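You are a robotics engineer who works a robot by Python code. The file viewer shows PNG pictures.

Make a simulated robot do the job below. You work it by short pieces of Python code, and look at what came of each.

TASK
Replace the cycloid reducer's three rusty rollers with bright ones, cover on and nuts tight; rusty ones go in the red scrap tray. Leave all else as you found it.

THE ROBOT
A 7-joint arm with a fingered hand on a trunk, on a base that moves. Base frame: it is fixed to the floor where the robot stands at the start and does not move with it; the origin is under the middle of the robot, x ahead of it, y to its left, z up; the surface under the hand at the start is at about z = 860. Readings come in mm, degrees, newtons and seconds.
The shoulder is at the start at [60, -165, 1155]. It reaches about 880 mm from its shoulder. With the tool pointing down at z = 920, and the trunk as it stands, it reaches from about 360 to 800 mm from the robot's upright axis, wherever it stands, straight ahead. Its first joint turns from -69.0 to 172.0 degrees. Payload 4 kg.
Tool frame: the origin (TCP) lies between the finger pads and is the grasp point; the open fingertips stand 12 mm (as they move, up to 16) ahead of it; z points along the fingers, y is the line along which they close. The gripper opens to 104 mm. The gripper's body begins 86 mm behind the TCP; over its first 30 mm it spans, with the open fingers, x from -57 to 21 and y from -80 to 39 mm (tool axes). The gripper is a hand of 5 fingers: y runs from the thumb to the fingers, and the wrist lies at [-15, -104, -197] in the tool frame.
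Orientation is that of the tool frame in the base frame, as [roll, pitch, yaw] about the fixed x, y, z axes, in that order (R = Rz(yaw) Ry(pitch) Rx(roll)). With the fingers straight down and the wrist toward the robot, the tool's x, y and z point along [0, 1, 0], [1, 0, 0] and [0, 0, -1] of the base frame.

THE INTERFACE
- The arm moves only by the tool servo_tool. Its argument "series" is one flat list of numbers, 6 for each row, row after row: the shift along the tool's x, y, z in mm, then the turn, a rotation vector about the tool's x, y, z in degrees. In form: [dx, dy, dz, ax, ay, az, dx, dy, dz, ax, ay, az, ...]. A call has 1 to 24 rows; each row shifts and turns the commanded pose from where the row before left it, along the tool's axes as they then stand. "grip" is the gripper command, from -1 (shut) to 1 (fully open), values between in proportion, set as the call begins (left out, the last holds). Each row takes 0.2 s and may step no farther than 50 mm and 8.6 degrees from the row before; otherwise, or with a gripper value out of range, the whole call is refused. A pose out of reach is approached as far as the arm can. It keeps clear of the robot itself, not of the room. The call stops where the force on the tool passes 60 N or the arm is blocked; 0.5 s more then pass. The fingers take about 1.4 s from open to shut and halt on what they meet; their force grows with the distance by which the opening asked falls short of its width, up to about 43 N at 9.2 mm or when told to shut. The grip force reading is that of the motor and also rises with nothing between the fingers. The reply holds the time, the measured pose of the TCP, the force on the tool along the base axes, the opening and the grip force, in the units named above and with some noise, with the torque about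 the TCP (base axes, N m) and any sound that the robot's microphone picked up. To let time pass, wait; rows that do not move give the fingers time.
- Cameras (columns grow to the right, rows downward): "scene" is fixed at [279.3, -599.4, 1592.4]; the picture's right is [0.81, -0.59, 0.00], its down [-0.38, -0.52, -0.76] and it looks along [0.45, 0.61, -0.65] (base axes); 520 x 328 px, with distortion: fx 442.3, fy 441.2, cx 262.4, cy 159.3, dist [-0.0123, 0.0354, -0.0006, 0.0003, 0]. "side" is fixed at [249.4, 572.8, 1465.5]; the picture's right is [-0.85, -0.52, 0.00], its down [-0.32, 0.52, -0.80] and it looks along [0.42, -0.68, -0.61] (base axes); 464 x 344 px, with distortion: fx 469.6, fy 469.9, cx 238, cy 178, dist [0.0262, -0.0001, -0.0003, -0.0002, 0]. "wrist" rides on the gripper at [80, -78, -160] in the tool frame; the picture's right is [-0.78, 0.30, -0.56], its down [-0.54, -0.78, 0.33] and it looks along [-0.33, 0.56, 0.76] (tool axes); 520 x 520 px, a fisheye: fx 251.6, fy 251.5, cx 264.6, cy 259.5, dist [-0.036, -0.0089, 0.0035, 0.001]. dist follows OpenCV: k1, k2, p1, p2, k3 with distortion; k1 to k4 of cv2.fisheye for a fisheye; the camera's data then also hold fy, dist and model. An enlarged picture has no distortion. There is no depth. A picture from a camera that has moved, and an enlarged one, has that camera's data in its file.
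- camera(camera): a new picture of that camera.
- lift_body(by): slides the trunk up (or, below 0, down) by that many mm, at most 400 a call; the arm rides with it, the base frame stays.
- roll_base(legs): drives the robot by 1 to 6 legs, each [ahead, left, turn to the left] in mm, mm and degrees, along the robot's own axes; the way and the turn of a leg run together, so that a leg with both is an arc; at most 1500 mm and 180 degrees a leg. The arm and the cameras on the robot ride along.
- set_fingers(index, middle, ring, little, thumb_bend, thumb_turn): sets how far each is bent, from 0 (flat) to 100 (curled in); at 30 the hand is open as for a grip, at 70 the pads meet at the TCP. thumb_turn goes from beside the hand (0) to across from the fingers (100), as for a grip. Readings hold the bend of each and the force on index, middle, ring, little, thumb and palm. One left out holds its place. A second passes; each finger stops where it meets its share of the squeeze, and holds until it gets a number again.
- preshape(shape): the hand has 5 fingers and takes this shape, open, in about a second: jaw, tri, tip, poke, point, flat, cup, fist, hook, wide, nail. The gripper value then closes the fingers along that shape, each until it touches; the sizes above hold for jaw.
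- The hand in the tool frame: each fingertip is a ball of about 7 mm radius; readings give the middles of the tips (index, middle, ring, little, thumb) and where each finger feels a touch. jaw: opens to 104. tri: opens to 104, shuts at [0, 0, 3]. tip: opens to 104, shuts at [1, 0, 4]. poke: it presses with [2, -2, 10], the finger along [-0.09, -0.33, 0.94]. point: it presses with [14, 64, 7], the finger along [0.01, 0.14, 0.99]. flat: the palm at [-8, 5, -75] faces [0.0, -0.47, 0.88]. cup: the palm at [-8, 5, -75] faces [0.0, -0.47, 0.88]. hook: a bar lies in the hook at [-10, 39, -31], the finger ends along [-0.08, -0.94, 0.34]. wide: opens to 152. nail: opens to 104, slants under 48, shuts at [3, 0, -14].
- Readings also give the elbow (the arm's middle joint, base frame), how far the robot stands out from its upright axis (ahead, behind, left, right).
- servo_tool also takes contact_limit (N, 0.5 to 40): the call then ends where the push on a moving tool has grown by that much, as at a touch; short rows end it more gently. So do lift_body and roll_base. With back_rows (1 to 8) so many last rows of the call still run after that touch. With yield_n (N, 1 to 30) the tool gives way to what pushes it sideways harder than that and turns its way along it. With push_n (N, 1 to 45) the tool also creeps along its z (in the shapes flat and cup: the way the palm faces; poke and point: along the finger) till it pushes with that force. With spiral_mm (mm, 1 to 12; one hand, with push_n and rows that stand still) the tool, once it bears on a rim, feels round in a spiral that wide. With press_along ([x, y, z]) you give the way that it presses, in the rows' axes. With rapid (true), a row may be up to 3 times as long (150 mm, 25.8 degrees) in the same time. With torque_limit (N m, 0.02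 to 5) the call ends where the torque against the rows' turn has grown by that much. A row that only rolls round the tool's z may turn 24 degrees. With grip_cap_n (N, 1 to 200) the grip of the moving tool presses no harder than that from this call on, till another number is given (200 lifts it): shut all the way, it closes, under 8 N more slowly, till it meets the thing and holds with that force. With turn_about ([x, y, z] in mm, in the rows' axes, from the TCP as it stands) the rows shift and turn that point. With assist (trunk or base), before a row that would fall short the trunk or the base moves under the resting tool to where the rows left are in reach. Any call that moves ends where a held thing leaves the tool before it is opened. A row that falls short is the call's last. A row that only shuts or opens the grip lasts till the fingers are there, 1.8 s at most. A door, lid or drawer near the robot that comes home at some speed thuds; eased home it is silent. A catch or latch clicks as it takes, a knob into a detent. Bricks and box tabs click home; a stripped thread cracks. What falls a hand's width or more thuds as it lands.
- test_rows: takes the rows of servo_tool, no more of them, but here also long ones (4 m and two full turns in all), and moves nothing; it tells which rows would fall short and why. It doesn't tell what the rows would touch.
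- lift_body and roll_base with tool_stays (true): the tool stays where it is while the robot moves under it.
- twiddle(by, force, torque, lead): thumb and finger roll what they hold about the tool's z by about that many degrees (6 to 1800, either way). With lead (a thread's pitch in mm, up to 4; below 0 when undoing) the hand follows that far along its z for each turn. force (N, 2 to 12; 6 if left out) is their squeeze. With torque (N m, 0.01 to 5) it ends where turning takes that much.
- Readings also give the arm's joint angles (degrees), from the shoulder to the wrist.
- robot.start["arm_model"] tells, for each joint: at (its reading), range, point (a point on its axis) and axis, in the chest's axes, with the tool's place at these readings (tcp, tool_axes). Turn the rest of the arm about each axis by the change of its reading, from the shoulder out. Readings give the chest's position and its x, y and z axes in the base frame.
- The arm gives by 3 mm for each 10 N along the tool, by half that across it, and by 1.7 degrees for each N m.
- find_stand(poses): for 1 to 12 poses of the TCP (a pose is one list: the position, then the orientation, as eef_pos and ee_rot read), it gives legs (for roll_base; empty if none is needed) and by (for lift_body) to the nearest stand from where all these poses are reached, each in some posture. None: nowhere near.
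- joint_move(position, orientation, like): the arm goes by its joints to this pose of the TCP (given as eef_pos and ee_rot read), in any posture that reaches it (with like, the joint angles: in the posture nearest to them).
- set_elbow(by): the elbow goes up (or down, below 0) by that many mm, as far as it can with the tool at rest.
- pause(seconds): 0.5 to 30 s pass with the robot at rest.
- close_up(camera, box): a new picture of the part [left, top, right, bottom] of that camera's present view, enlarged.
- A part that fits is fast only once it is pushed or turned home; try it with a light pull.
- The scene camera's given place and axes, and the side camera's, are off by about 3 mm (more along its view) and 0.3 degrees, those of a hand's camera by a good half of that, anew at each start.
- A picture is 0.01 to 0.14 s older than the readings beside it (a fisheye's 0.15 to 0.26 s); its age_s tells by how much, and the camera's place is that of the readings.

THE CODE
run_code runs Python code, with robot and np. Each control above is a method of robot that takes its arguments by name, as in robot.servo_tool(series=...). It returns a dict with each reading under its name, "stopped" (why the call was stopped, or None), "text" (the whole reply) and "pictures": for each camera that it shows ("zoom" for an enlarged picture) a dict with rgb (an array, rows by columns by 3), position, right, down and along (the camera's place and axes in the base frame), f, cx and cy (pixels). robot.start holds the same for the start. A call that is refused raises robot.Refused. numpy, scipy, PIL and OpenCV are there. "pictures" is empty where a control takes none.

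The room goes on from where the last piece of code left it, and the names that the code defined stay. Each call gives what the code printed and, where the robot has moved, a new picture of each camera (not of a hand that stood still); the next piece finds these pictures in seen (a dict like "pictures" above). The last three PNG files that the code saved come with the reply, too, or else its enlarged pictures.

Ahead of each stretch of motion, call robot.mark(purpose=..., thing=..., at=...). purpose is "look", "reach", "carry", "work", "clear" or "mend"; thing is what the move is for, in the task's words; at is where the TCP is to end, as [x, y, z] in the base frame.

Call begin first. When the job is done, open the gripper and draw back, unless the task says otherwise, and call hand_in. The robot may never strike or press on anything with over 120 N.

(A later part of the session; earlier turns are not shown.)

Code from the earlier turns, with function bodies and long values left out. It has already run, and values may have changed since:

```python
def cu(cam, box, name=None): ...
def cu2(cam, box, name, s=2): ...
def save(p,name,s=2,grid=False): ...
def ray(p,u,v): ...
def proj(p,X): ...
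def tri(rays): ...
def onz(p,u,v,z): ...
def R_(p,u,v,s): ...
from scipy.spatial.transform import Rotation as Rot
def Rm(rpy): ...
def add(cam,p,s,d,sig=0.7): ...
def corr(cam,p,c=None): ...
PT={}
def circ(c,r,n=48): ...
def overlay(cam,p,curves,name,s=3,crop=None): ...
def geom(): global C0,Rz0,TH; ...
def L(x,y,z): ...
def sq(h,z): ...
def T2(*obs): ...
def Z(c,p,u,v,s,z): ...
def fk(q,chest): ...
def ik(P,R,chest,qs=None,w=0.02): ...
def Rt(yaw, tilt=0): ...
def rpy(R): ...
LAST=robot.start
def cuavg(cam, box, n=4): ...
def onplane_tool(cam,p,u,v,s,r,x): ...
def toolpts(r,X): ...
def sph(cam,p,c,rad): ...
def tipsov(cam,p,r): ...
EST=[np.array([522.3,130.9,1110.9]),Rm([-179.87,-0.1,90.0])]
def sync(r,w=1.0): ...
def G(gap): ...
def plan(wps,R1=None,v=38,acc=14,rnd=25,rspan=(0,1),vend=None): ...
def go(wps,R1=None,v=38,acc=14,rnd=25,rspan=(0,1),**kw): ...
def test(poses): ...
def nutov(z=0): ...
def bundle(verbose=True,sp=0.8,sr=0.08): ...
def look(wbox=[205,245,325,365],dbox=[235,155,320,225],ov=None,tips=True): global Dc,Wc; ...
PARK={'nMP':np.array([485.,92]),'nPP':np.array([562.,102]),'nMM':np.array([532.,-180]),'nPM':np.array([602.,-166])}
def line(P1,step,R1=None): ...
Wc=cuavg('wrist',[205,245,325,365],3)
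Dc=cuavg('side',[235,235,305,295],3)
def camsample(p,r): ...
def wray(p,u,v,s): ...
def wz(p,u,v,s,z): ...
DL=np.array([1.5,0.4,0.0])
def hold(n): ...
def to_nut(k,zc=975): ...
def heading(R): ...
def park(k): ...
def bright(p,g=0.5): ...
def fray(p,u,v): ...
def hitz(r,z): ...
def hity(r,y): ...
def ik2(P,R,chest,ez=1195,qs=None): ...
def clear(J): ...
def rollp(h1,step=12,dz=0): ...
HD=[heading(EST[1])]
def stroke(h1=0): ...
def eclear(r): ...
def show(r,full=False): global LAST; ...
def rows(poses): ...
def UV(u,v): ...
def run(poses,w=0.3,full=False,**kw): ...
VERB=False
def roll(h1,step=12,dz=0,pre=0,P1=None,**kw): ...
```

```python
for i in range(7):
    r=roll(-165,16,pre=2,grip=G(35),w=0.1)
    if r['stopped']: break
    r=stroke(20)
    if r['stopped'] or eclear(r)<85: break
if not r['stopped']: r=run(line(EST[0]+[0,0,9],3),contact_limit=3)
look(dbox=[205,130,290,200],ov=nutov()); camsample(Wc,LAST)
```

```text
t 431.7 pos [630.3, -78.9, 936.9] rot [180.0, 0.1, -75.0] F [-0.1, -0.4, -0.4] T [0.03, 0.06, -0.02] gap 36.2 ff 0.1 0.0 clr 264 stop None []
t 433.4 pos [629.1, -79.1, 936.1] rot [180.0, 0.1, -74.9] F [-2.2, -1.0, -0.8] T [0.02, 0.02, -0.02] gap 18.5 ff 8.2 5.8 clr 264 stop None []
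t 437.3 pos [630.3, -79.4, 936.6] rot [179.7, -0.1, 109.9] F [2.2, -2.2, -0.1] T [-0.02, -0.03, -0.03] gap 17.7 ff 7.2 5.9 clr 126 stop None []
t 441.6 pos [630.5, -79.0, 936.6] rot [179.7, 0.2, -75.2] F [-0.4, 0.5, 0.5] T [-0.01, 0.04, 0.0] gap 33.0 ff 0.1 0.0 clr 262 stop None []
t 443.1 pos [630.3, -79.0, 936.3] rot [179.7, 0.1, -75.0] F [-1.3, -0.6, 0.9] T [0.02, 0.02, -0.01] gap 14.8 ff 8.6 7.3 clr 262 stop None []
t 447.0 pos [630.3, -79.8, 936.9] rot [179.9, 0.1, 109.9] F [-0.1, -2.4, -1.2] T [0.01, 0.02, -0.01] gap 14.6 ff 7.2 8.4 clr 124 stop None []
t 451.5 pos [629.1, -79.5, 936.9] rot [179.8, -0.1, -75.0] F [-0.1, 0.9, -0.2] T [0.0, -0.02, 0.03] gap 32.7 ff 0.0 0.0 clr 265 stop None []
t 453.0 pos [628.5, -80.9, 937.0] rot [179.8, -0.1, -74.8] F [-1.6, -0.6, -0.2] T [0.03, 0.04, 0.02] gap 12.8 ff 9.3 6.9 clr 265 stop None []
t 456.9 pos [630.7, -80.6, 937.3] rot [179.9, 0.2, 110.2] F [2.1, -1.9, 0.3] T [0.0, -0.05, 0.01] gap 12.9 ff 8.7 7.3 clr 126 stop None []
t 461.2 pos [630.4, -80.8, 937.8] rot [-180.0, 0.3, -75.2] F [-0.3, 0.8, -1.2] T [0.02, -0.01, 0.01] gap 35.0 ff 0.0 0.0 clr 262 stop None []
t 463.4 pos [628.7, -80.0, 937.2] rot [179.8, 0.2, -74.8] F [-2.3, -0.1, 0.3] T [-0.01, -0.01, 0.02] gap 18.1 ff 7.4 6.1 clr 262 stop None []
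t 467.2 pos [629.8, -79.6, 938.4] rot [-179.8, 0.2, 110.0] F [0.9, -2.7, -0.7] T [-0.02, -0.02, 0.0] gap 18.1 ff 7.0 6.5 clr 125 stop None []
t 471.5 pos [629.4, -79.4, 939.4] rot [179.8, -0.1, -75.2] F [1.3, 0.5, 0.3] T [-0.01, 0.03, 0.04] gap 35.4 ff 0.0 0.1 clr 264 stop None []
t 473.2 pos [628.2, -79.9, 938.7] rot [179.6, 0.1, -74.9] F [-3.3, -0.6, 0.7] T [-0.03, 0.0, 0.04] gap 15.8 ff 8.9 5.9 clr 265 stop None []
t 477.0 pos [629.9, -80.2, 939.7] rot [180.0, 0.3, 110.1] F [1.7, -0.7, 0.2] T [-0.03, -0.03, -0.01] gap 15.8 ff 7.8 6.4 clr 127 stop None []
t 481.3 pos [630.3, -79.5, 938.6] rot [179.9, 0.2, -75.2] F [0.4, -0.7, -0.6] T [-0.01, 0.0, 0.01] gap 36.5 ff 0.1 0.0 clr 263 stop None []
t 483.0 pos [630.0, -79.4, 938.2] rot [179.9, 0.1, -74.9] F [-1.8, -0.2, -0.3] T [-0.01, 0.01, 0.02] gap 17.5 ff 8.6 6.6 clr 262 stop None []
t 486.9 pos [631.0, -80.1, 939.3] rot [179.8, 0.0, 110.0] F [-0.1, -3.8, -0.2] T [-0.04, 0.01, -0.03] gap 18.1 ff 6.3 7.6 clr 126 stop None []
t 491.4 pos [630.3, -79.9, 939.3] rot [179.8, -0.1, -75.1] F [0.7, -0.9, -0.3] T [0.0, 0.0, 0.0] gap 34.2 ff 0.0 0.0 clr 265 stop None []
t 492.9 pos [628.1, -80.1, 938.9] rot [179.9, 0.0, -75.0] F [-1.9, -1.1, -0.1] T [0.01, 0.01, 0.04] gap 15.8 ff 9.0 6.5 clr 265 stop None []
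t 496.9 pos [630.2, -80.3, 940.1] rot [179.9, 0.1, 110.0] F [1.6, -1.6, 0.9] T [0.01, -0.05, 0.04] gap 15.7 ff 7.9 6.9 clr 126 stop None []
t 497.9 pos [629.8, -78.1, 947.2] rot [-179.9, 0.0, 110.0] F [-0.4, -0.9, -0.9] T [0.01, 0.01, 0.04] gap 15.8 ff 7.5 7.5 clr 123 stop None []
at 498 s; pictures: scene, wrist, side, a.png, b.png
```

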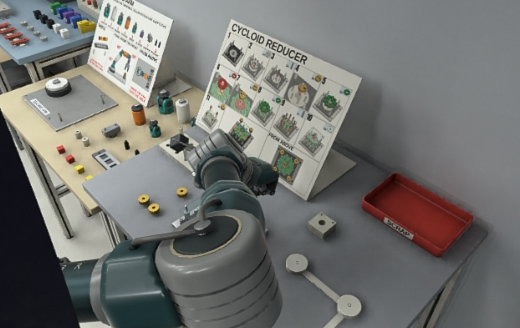

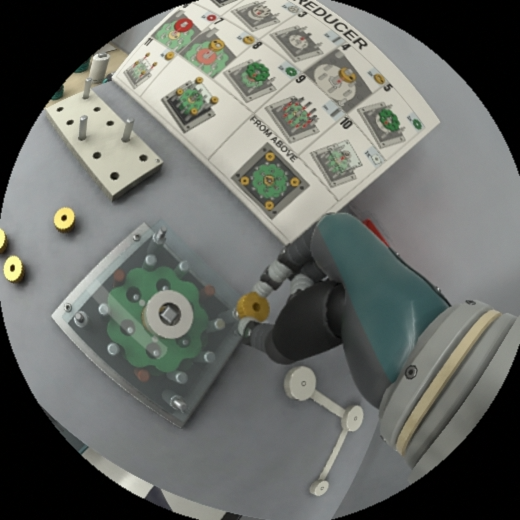

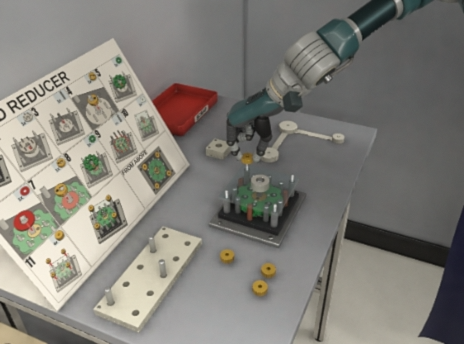

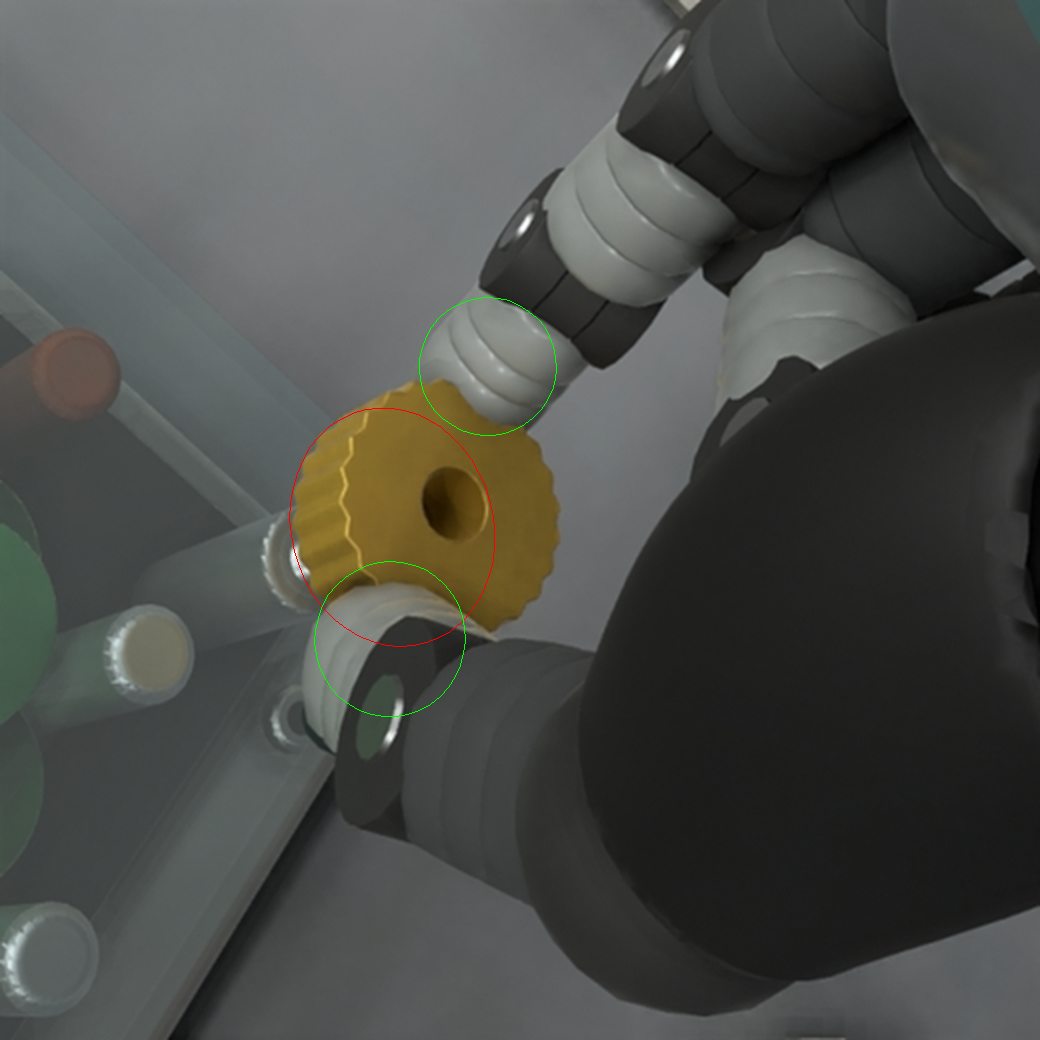

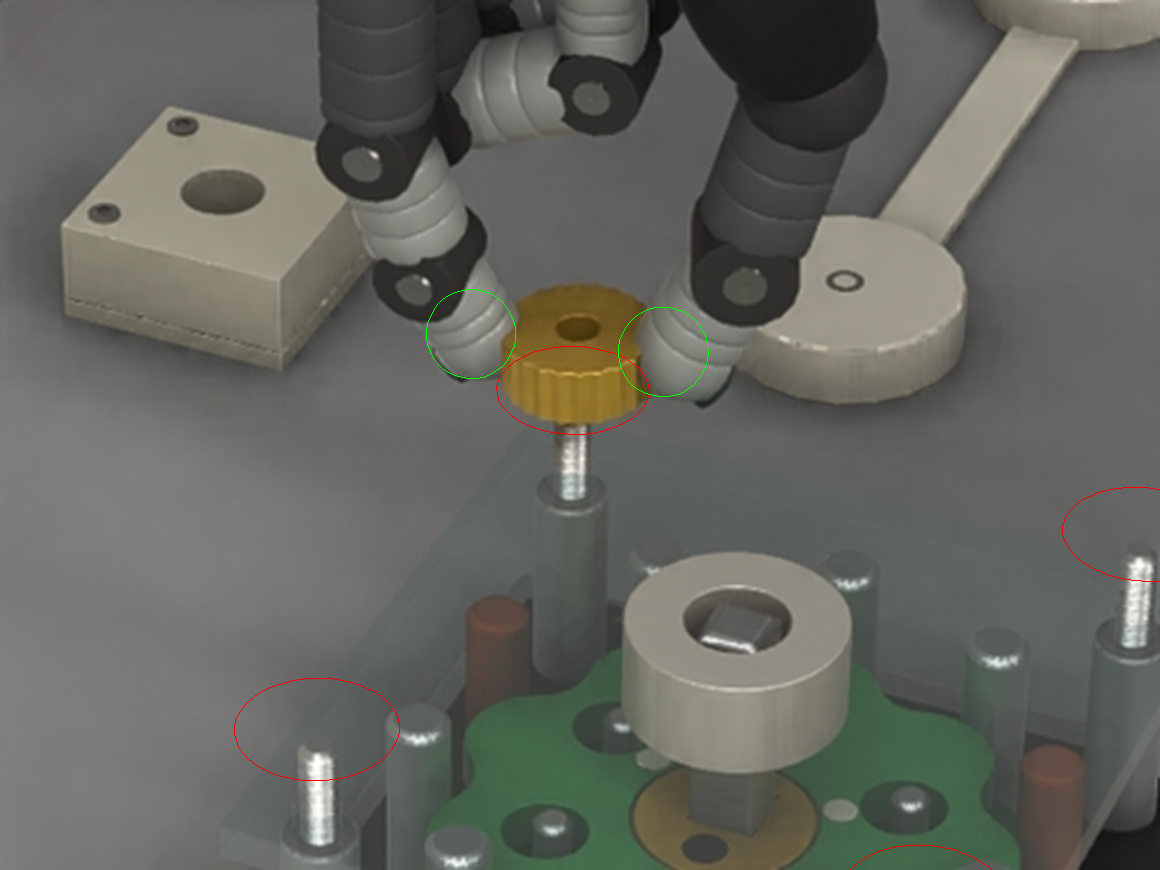

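```python
VERB=True
if park('nPM'):
    P=EST[0].copy(); H=C0+DL+[0,-0.3,0]
    robot.mark(purpose='clear',thing='nut set down',at=[float(x) for x in P])
    run(hold(2),grip=G(44))
    robot.mark(purpose='reach',thing='cover (hub)',at=[float(H[0]),float(H[1]),934.8])
    r=go([[P[0],P[1],975],[H[0],H[1],975],[H[0],H[1],934.8]],Rt(15),v=32,acc=9,rnd=[45,22],grip=G(50))
    look(dbox=[215,150,303,225],ov=[circ(L(0,0,936.7),17)]); camsample(Wc,LAST)
```

```text
t 501.1 pos [555.4, 141.1, 880.5] rot [-179.7, -0.2, 105.2] F [1.0, -0.3, -0.2] T [0.01, 0.01, 0.01] gap 15.7 ff 7.4 7.4 clr 286 stop None []
    err [-1.41  0.93 -0.5 ] [0.14 0.26 0.2 ]
t 502.9 pos [555.6, 140.6, 874.3] rot [-179.7, -0.2, 105.2] F [0.3, -0.1, 2.4] T [0.0, -0.04, 0.01] gap 16.1 ff 7.9 7.7 clr 286 stop stopped in row 6: the force on the tool changed by as much as was asked; the commanded pose now lies on the row's line, as far along as the tool got []
    err [-0.79  0.15  4.3 ] [0.1  0.18 0.14]
t 504.8 pos [555.5, 140.6, 873.9] rot [-179.7, -0.2, 105.2] F [0.1, 0.3, -0.1] T [0.01, 0.03, 0.03] gap 43.8 ff 0.1 0.0 clr 287 stop None []
    err [-0.65  0.1  -0.4 ] [0.1  0.18 0.14]
t 507.8 pos [576.2, -39.2, 934.0] rot [179.8, 0.1, 105.2] F [-0.3, 0.0, 0.0] T [0.02, 0.0, -0.02] gap 48.6 ff 0.0 0.0 clr 148 stop None []
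    err [-0.75 -0.18 -0.8 ] [-0.04 -0.22  0.2 ]
at 508 s; pictures: scene, wrist, side, a.png, b.png
```

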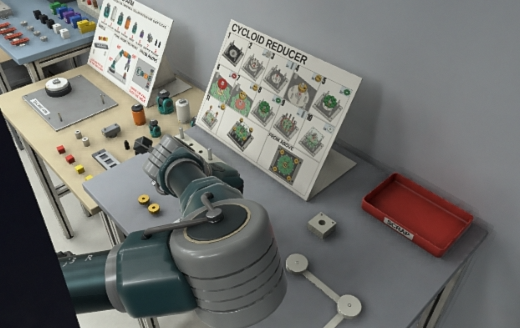

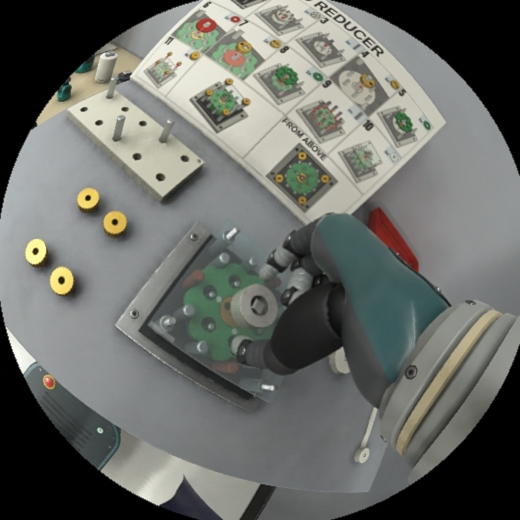

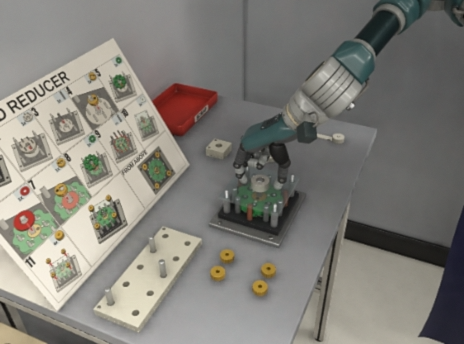

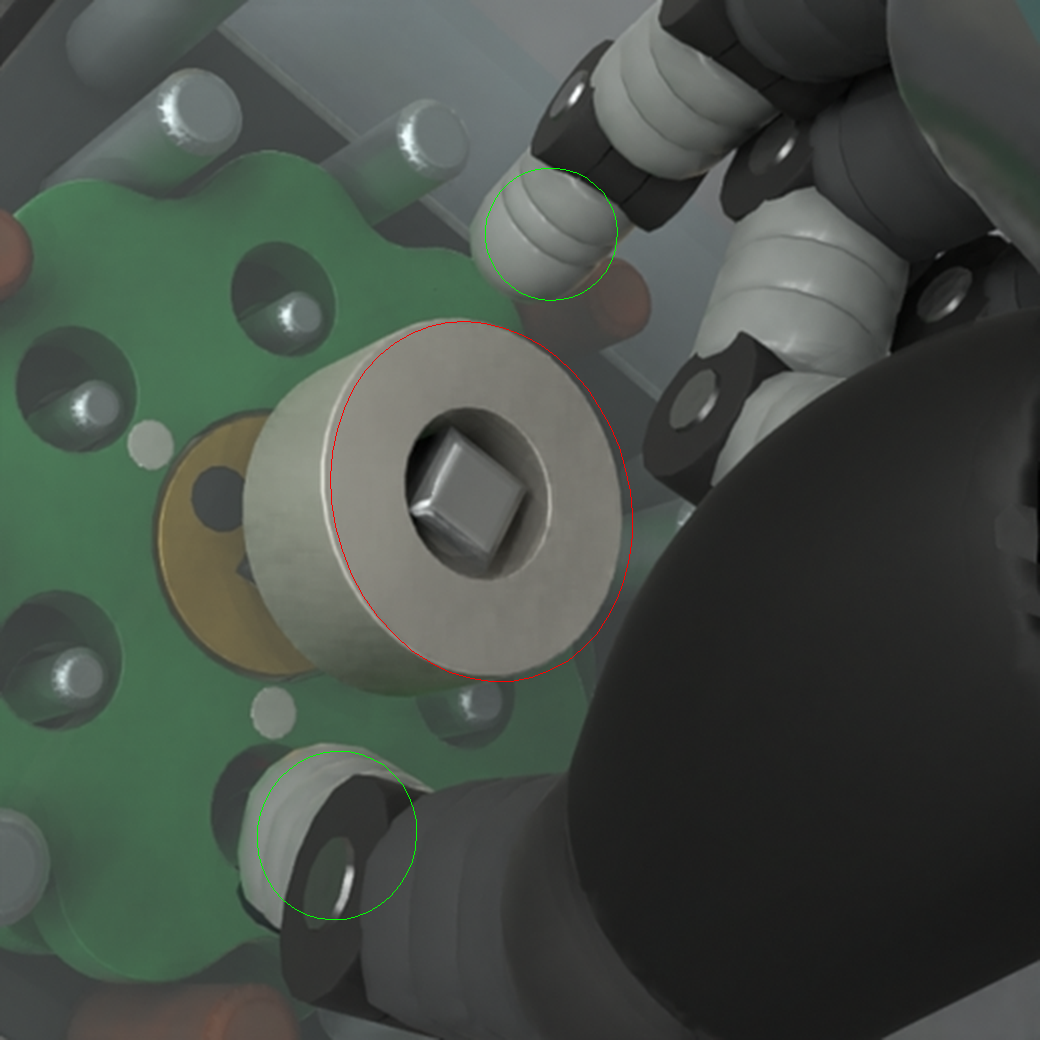

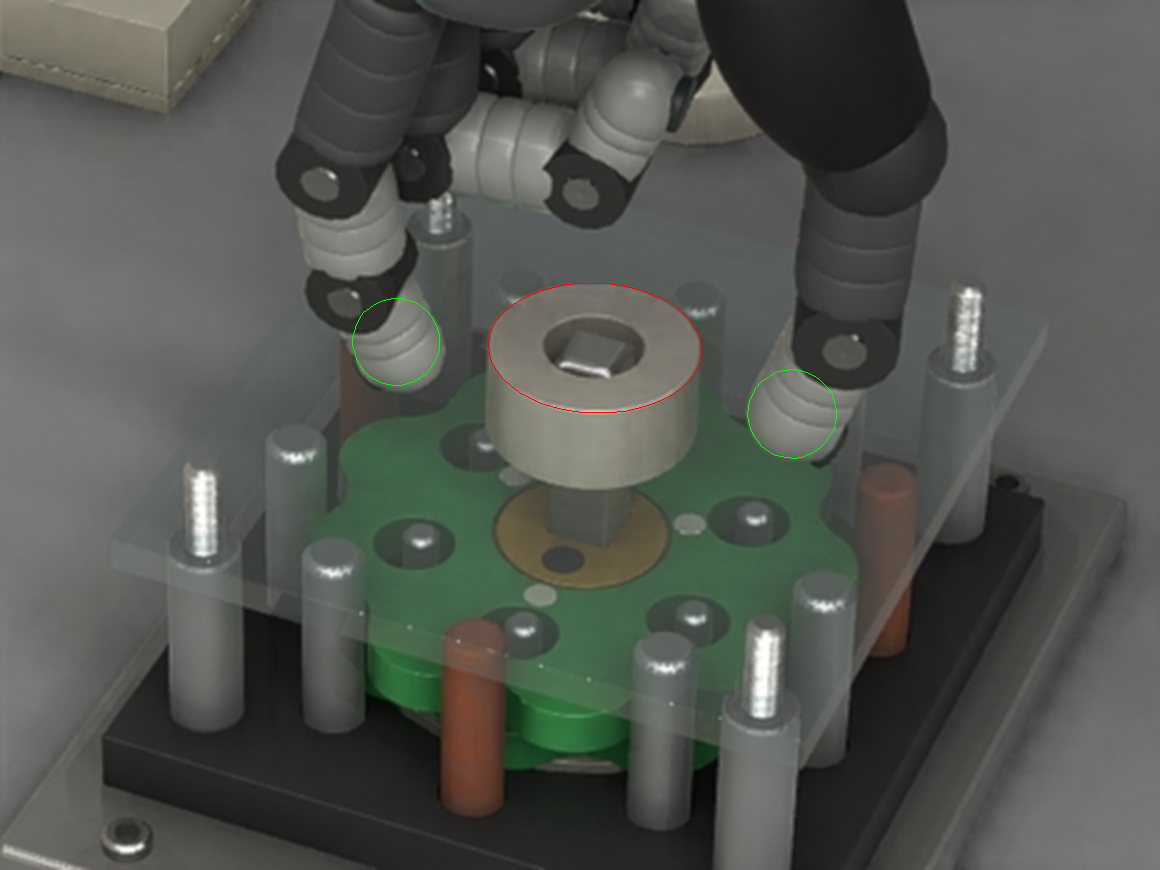

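```python
robot.mark(purpose='carry',thing='cover to the table',at=[float(x) for x in UV(-60,268)]+[880.0])
r=run(hold(1),grip=-1,grip_cap_n=12)
SEAT=(EST[0].copy(),EST[1].copy()); print(SEAT[0],LAST['fingertips'],LAST['touch'] if 'touch' in LAST else None)
Wseat=cuavg('wrist',[150,205,330,410],4); Wseat2=cuavg('wrist',[205,245,325,365],3); Dseat=cuavg('side',[215,150,303,225],4)
save(Wseat,'c.png',2.5)
r=run(line(EST[0]+[0,0,30],4),contact_limit=7)
look(wbox=[150,205,330,410],dbox=[215,140,303,225],tips=False); camsample(Wc,LAST)
```

```text
t 509.1 pos [576.6, -39.0, 934.0] rot [179.9, 0.0, 105.3] F [-0.2, 0.7, -0.4] T [-0.03, 0.0, 0.04] gap 27.3 ff 8.9 7.7 clr 149 stop None []
    err [-0.12  0.08 -0.56] [ 0.04 -0.03  0.24]
[576.69 -39.05 934.39] [[0.1, 18.8, 3.3], [-8.5, -3.0, -48.3], [-25.1, -6.6, -56.8], [-35.7, -8.1, -63.2], [-1.0, -23.2, 2.5]] [[-0.8, 15.0, 3.7], None, None, None, [1.0, -18.4, 3.0]]
t 511.1 pos [577.3, -38.7, 964.2] rot [179.9, 0.2, 105.2] F [-1.0, 1.0, -1.0] T [0.01, 0.0, 0.01] gap 25.4 ff 10.8 10.7 clr 141 stop None []
    err [ 0.61  0.35 -0.19] [-0.17 -0.07  0.07]
at 511 s; pictures: scene, wrist, side, c.png, a.png, b.png
```

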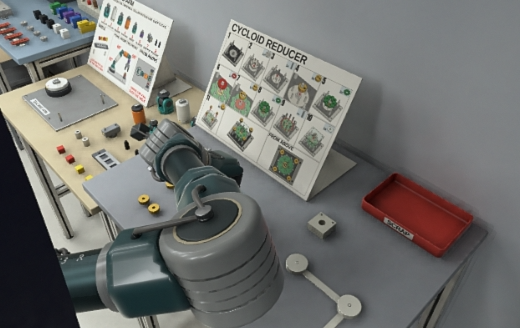

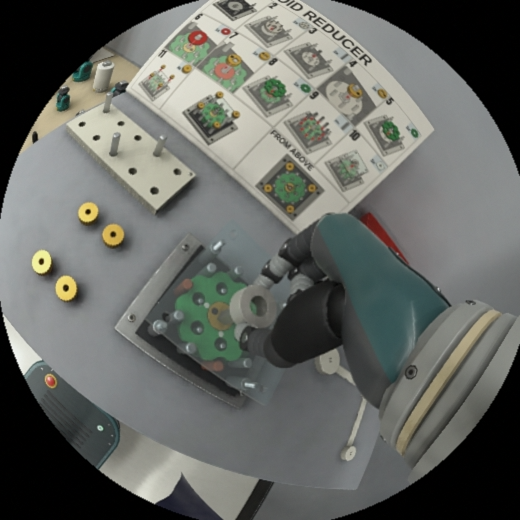

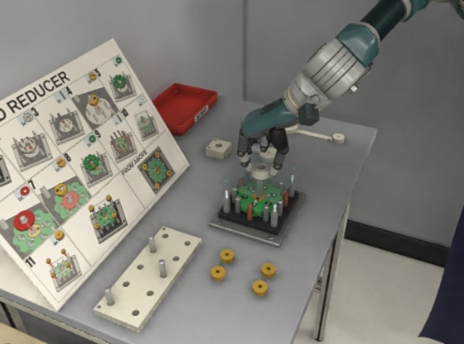

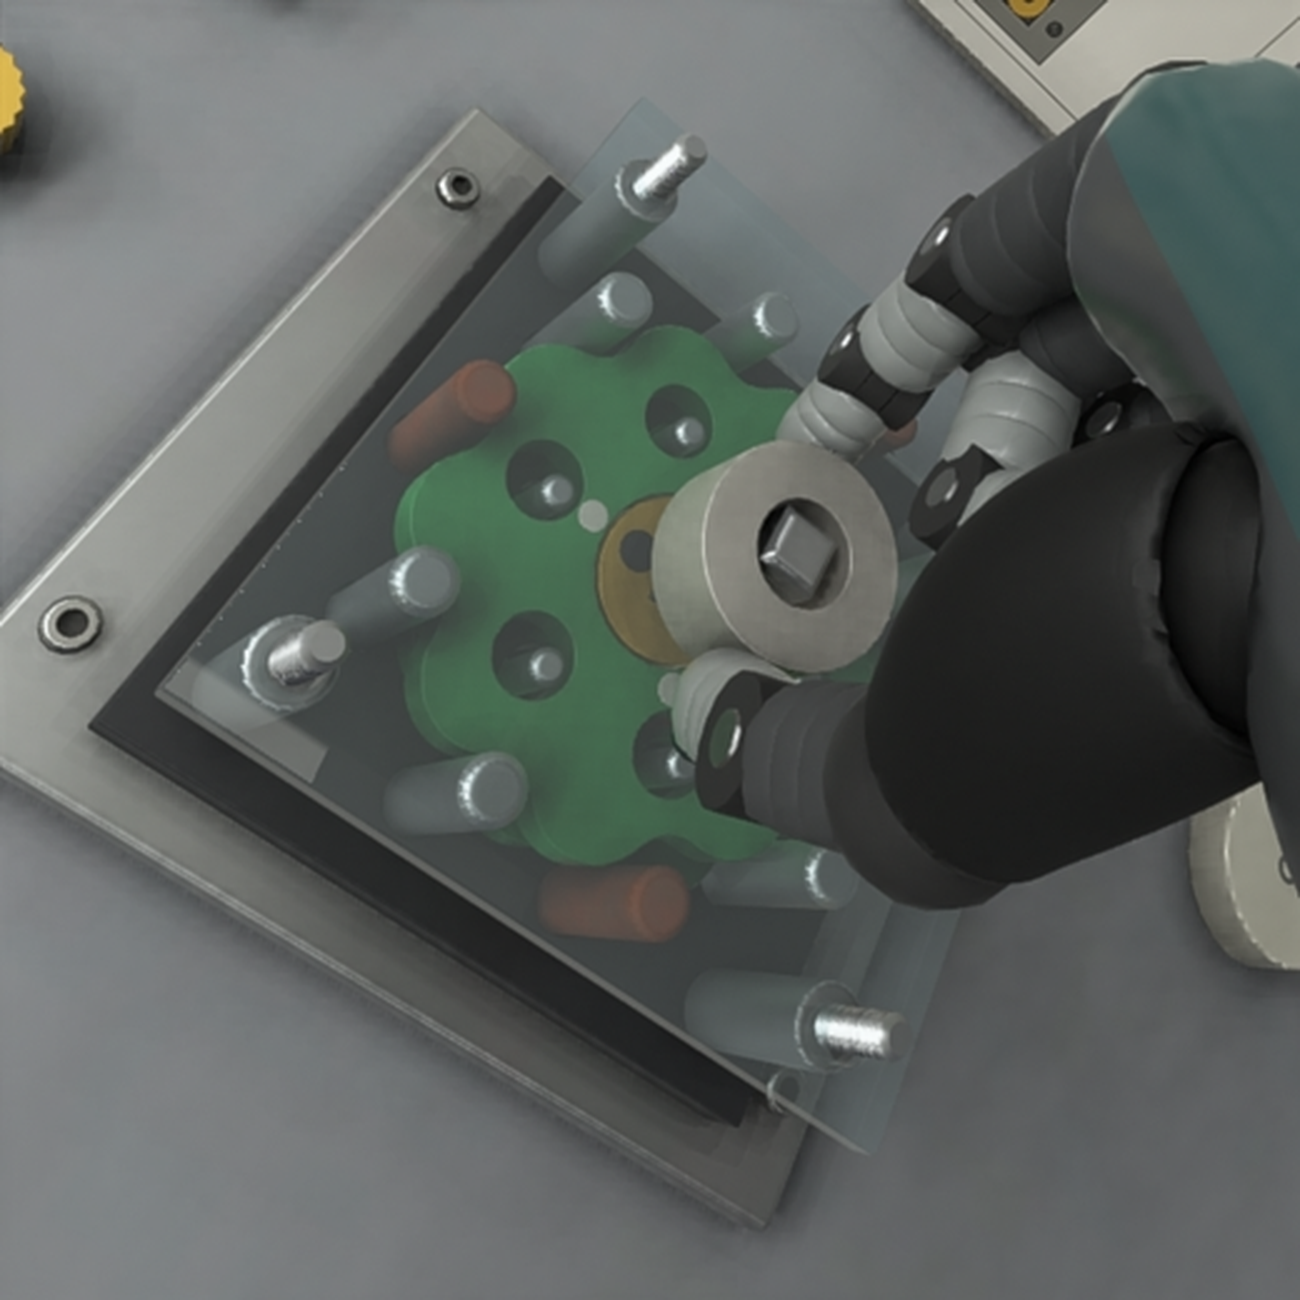

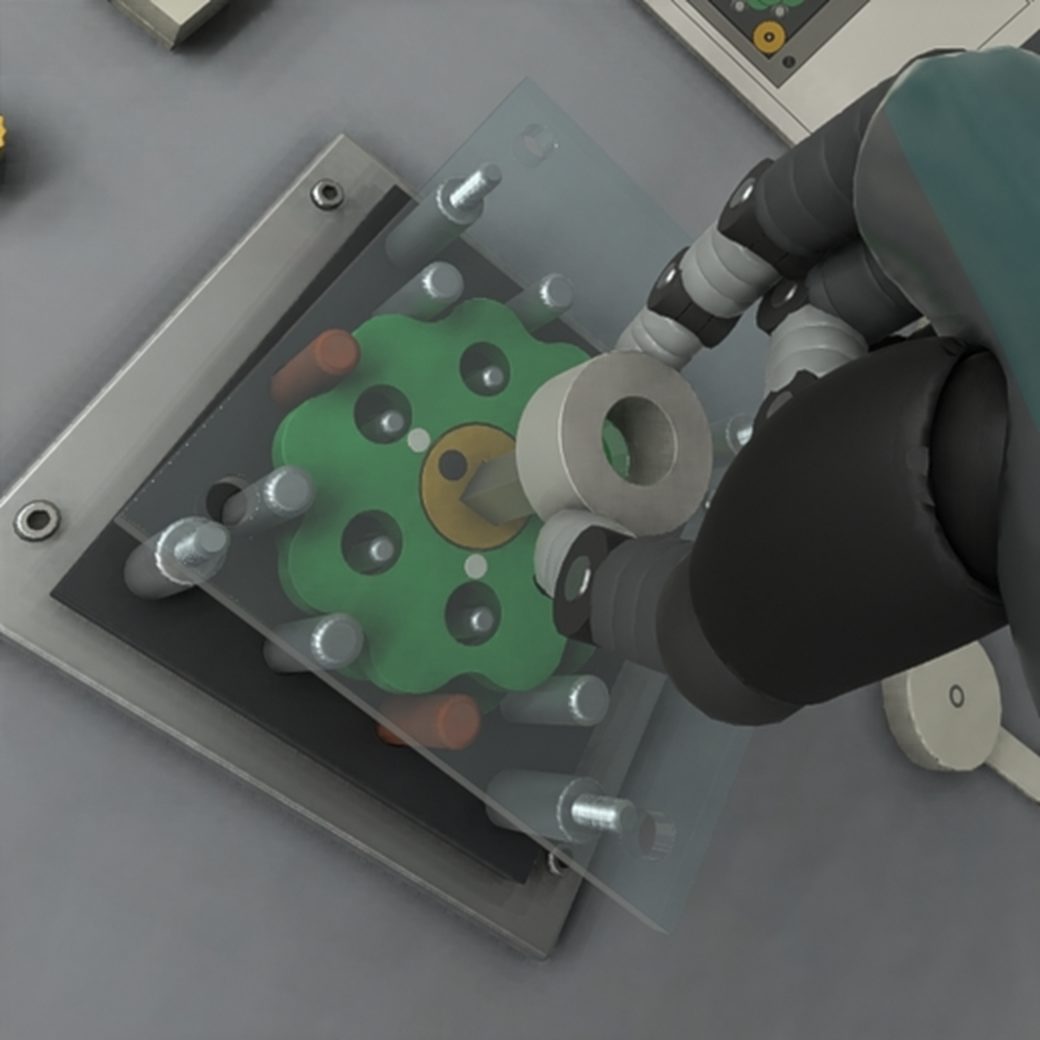

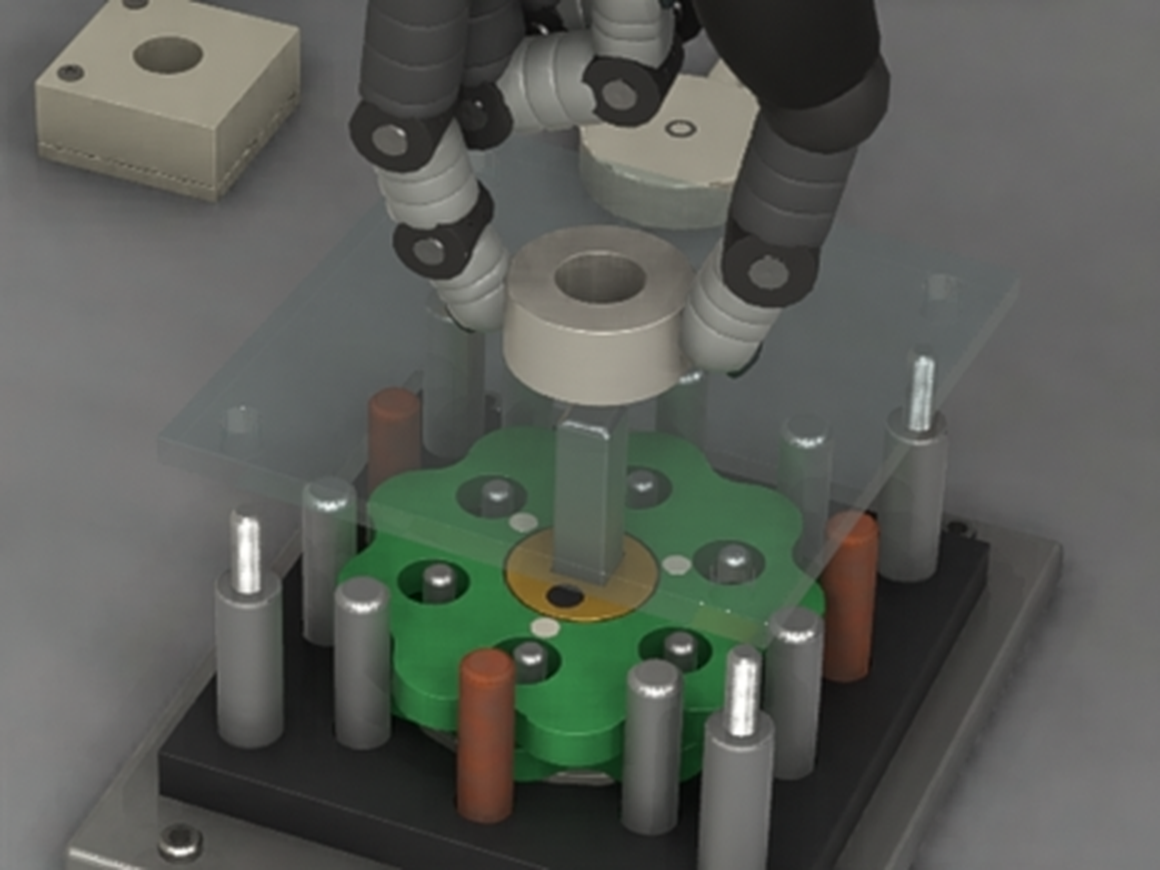

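```python
Wlift=Wc; Dlift=Dc
p=UV(-60,268); P=EST[0].copy(); print(p)
r=go([[P[0],P[1],985],[p[0],p[1],985],[p[0],p[1],886]],None,v=32,acc=8,rnd=[18,50])
if not r['stopped']:
    xy=EST[0][:2].copy(); Rk=EST[1].copy()
    r=run(line([xy[0],xy[1],874],2),contact_limit=2.5)
    EST[0]=np.r_[xy+0.3*(EST[0][:2]-xy),EST[0][2]]; EST[1]=Rk
    PARK['cover']=EST[0].copy(); print(PARK['cover'])
look(wbox=[150,205,330,410],dbox=[170,260,320,344],tips=False); camsample(Wc,LAST)
S6=cuavg('scene',[175,177,262,260],5); D7=cuavg('side',[215,160,303,232],5); save(S6,'c.png',3)
```

```text
[483.04 219.36]
t 515.3 pos [484.3, 218.3, 886.6] rot [179.8, -0.1, 105.2] F [-0.4, 0.8, -1.1] T [-0.02, 0.03, -0.04] gap 25.6 ff 10.8 10.9 clr 296 stop None []
    err [ 1.26 -1.06  0.6 ] [ 0.2  -0.07  0.05]
t 517.0 pos [484.1, 220.9, 879.3] rot [179.7, -0.1, 105.2] F [-0.1, -1.1, 0.8] T [-0.01, -0.03, 0.04] gap 25.9 ff 11.3 11.1 clr 295 stop stopped in row 6: the force on the tool changed by as much as was asked; the commanded pose now lies on the row's line, as far along as the tool got []
    err [0.69 1.86 5.3 ] [ 0.17 -0.15  0.03]
[483.62 219.6  879.3 ]
at 517 s; pictures: scene, wrist, side, a.png, b.png, c.png
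```

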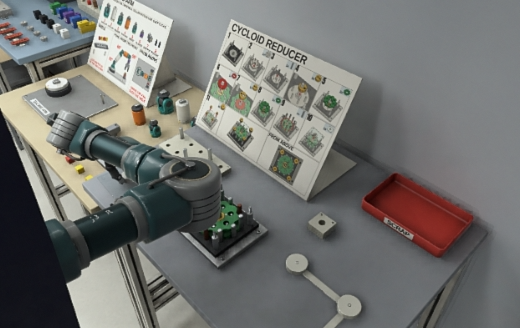

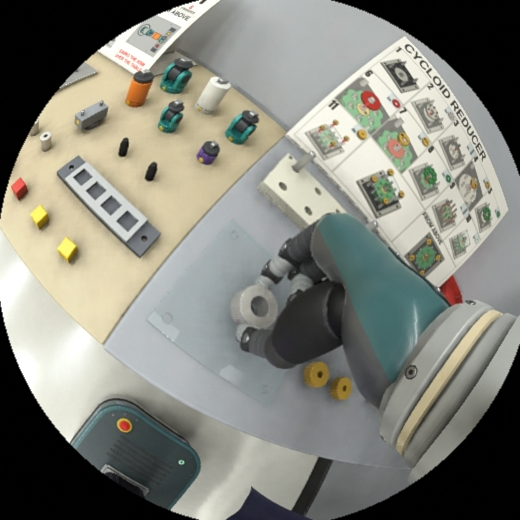

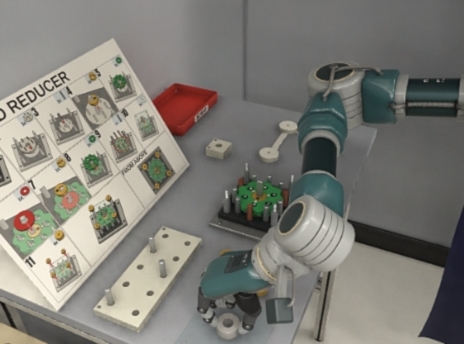

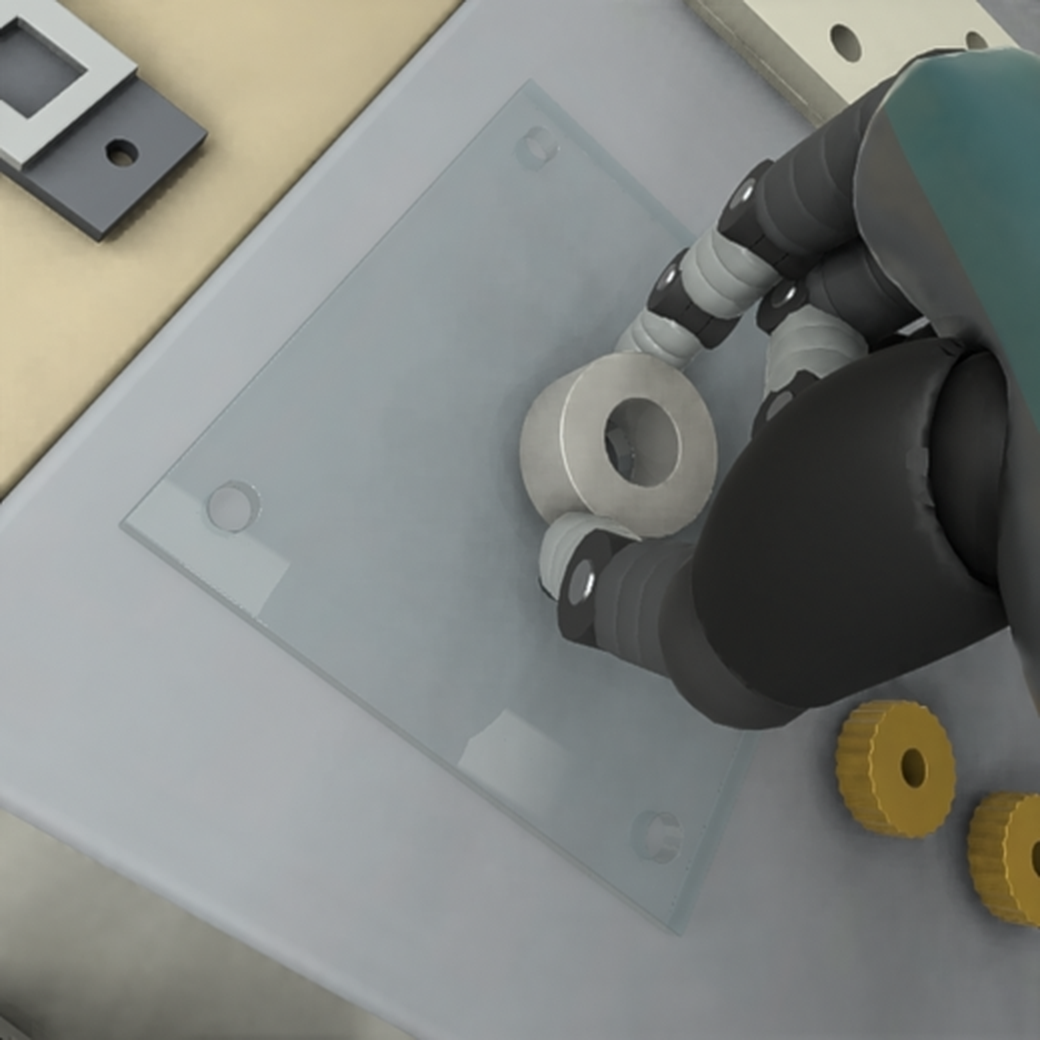

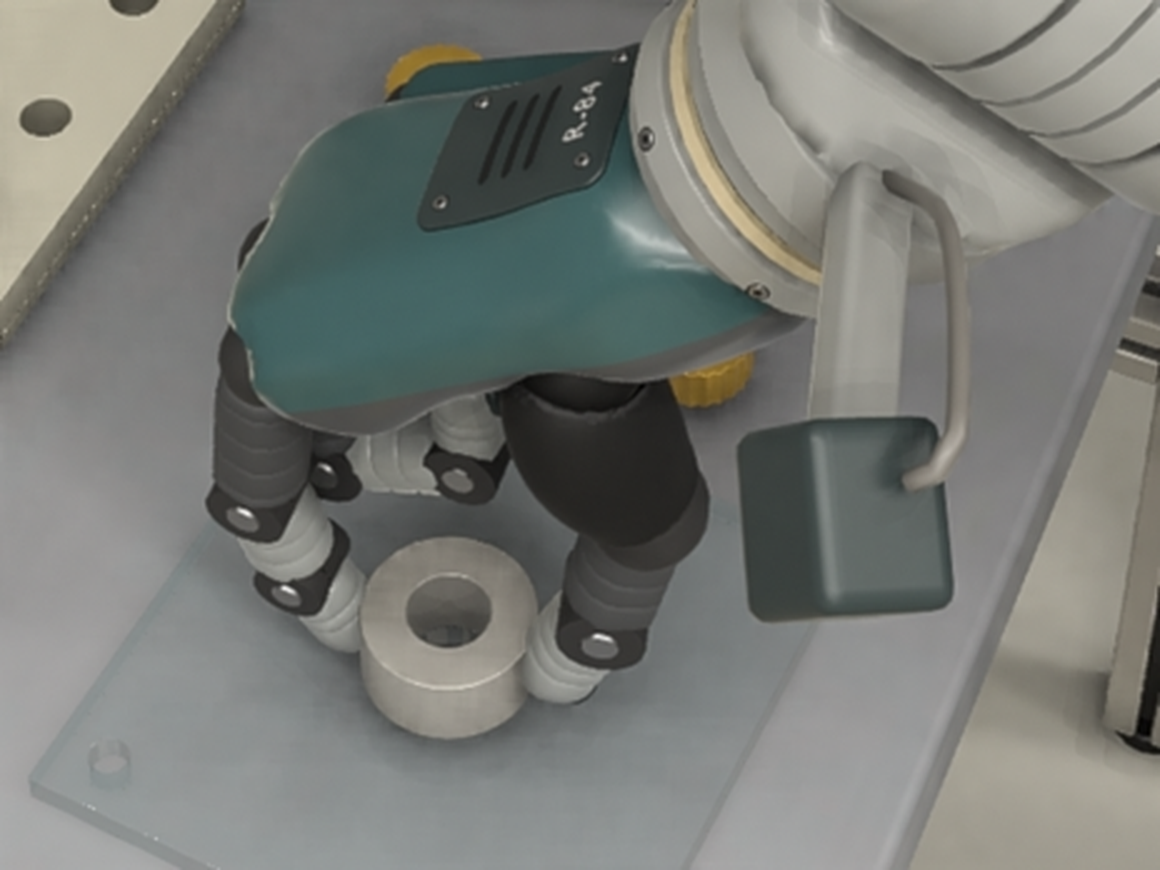

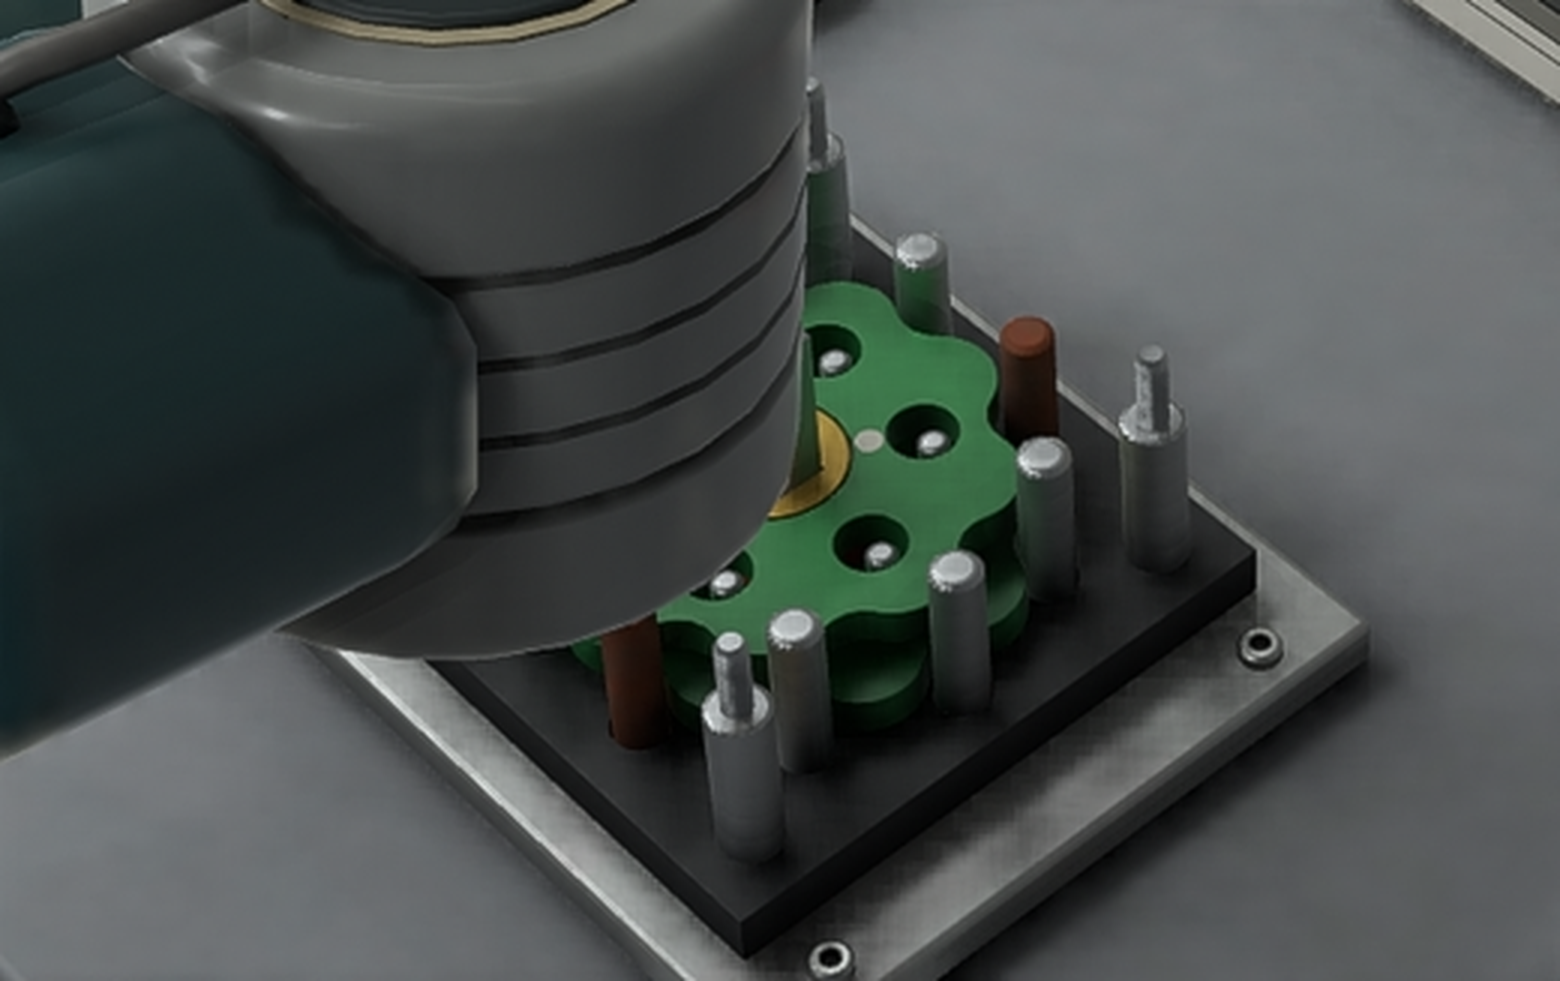

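```python
DL=np.array([1.5,0.1,0.0])
def RP(a): return L(48*np.cos(np.radians(a)),48*np.sin(np.radians(a)),913.7)
ROL={'A':RP(90),'B':RP(-18),'C':RP(-162)}; print(ROL,[PT['r'+k] for k in 'ABC'])
HR={'A':50,'B':17,'C':-8}
P=EST[0].copy(); N=ROL['A']+DL
robot.mark(purpose='clear',thing='cover set down',at=[float(x) for x in P])
run(hold(2),grip=G(50))
robot.mark(purpose='reach',thing='rusty roller (left)',at=[float(N[0]),float(N[1]),914.5])
r=go([[P[0],P[1],905]],None,v=20,acc=12)
pl=plan([[P[0],P[1],975],[N[0],N[1],975],[N[0],N[1],932]],Rt(50),v=32,acc=9,rnd=[50,22],rspan=(0.05,0.85))
r=run(pl,grip=G(20))
def rolov(k): return [circ(ROL[k],4),circ(np.r_[ROL[k][:2],880.7],5)]
look(dbox=[215,165,290,230],ov=rolov('A')); camsample(Wc,LAST)
```

```text
{'A': array([569.28,   8.48, 913.7 ]), 'B': array([622.62, -47.97, 913.7 ]), 'C': array([532.08, -59.69, 913.7 ])} [array([569.32,   8.7 , 913.68]), array([622.7 , -47.75, 913.7 ]), array([532.06, -59.36, 914.08])]
t 518.7 pos [484.1, 218.2, 877.7] rot [179.8, -0.2, 105.2] F [-0.2, -0.3, 0.1] T [0.03, 0.02, 0.01] gap 51.1 ff 0.0 0.0 clr 296 stop None []
    err [ 0.48 -1.4  -1.6 ] [ 0.24 -0.02  0.03]
t 519.6 pos [484.4, 219.3, 904.0] rot [179.8, -0.2, 105.2] F [0.2, -0.9, 0.1] T [0.01, -0.02, 0.0] gap 51.1 ff 0.0 0.0 clr 295 stop None []
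    err [ 0.78 -0.3  -1.  ] [ 0.17 -0.02  0.02]
t 523.6 pos [570.7, 7.8, 934.3] rot [-179.6, -0.1, 139.9] F [0.0, 0.2, 0.7] T [-0.02, 0.0, 0.01] gap 19.0 ff 0.1 0.1 clr 142 stop None []
    err [-0.08 -0.78  2.3 ] [-0.24  0.33 -0.1 ]
at 524 s; pictures: scene, wrist, side, a.png, b.png
```

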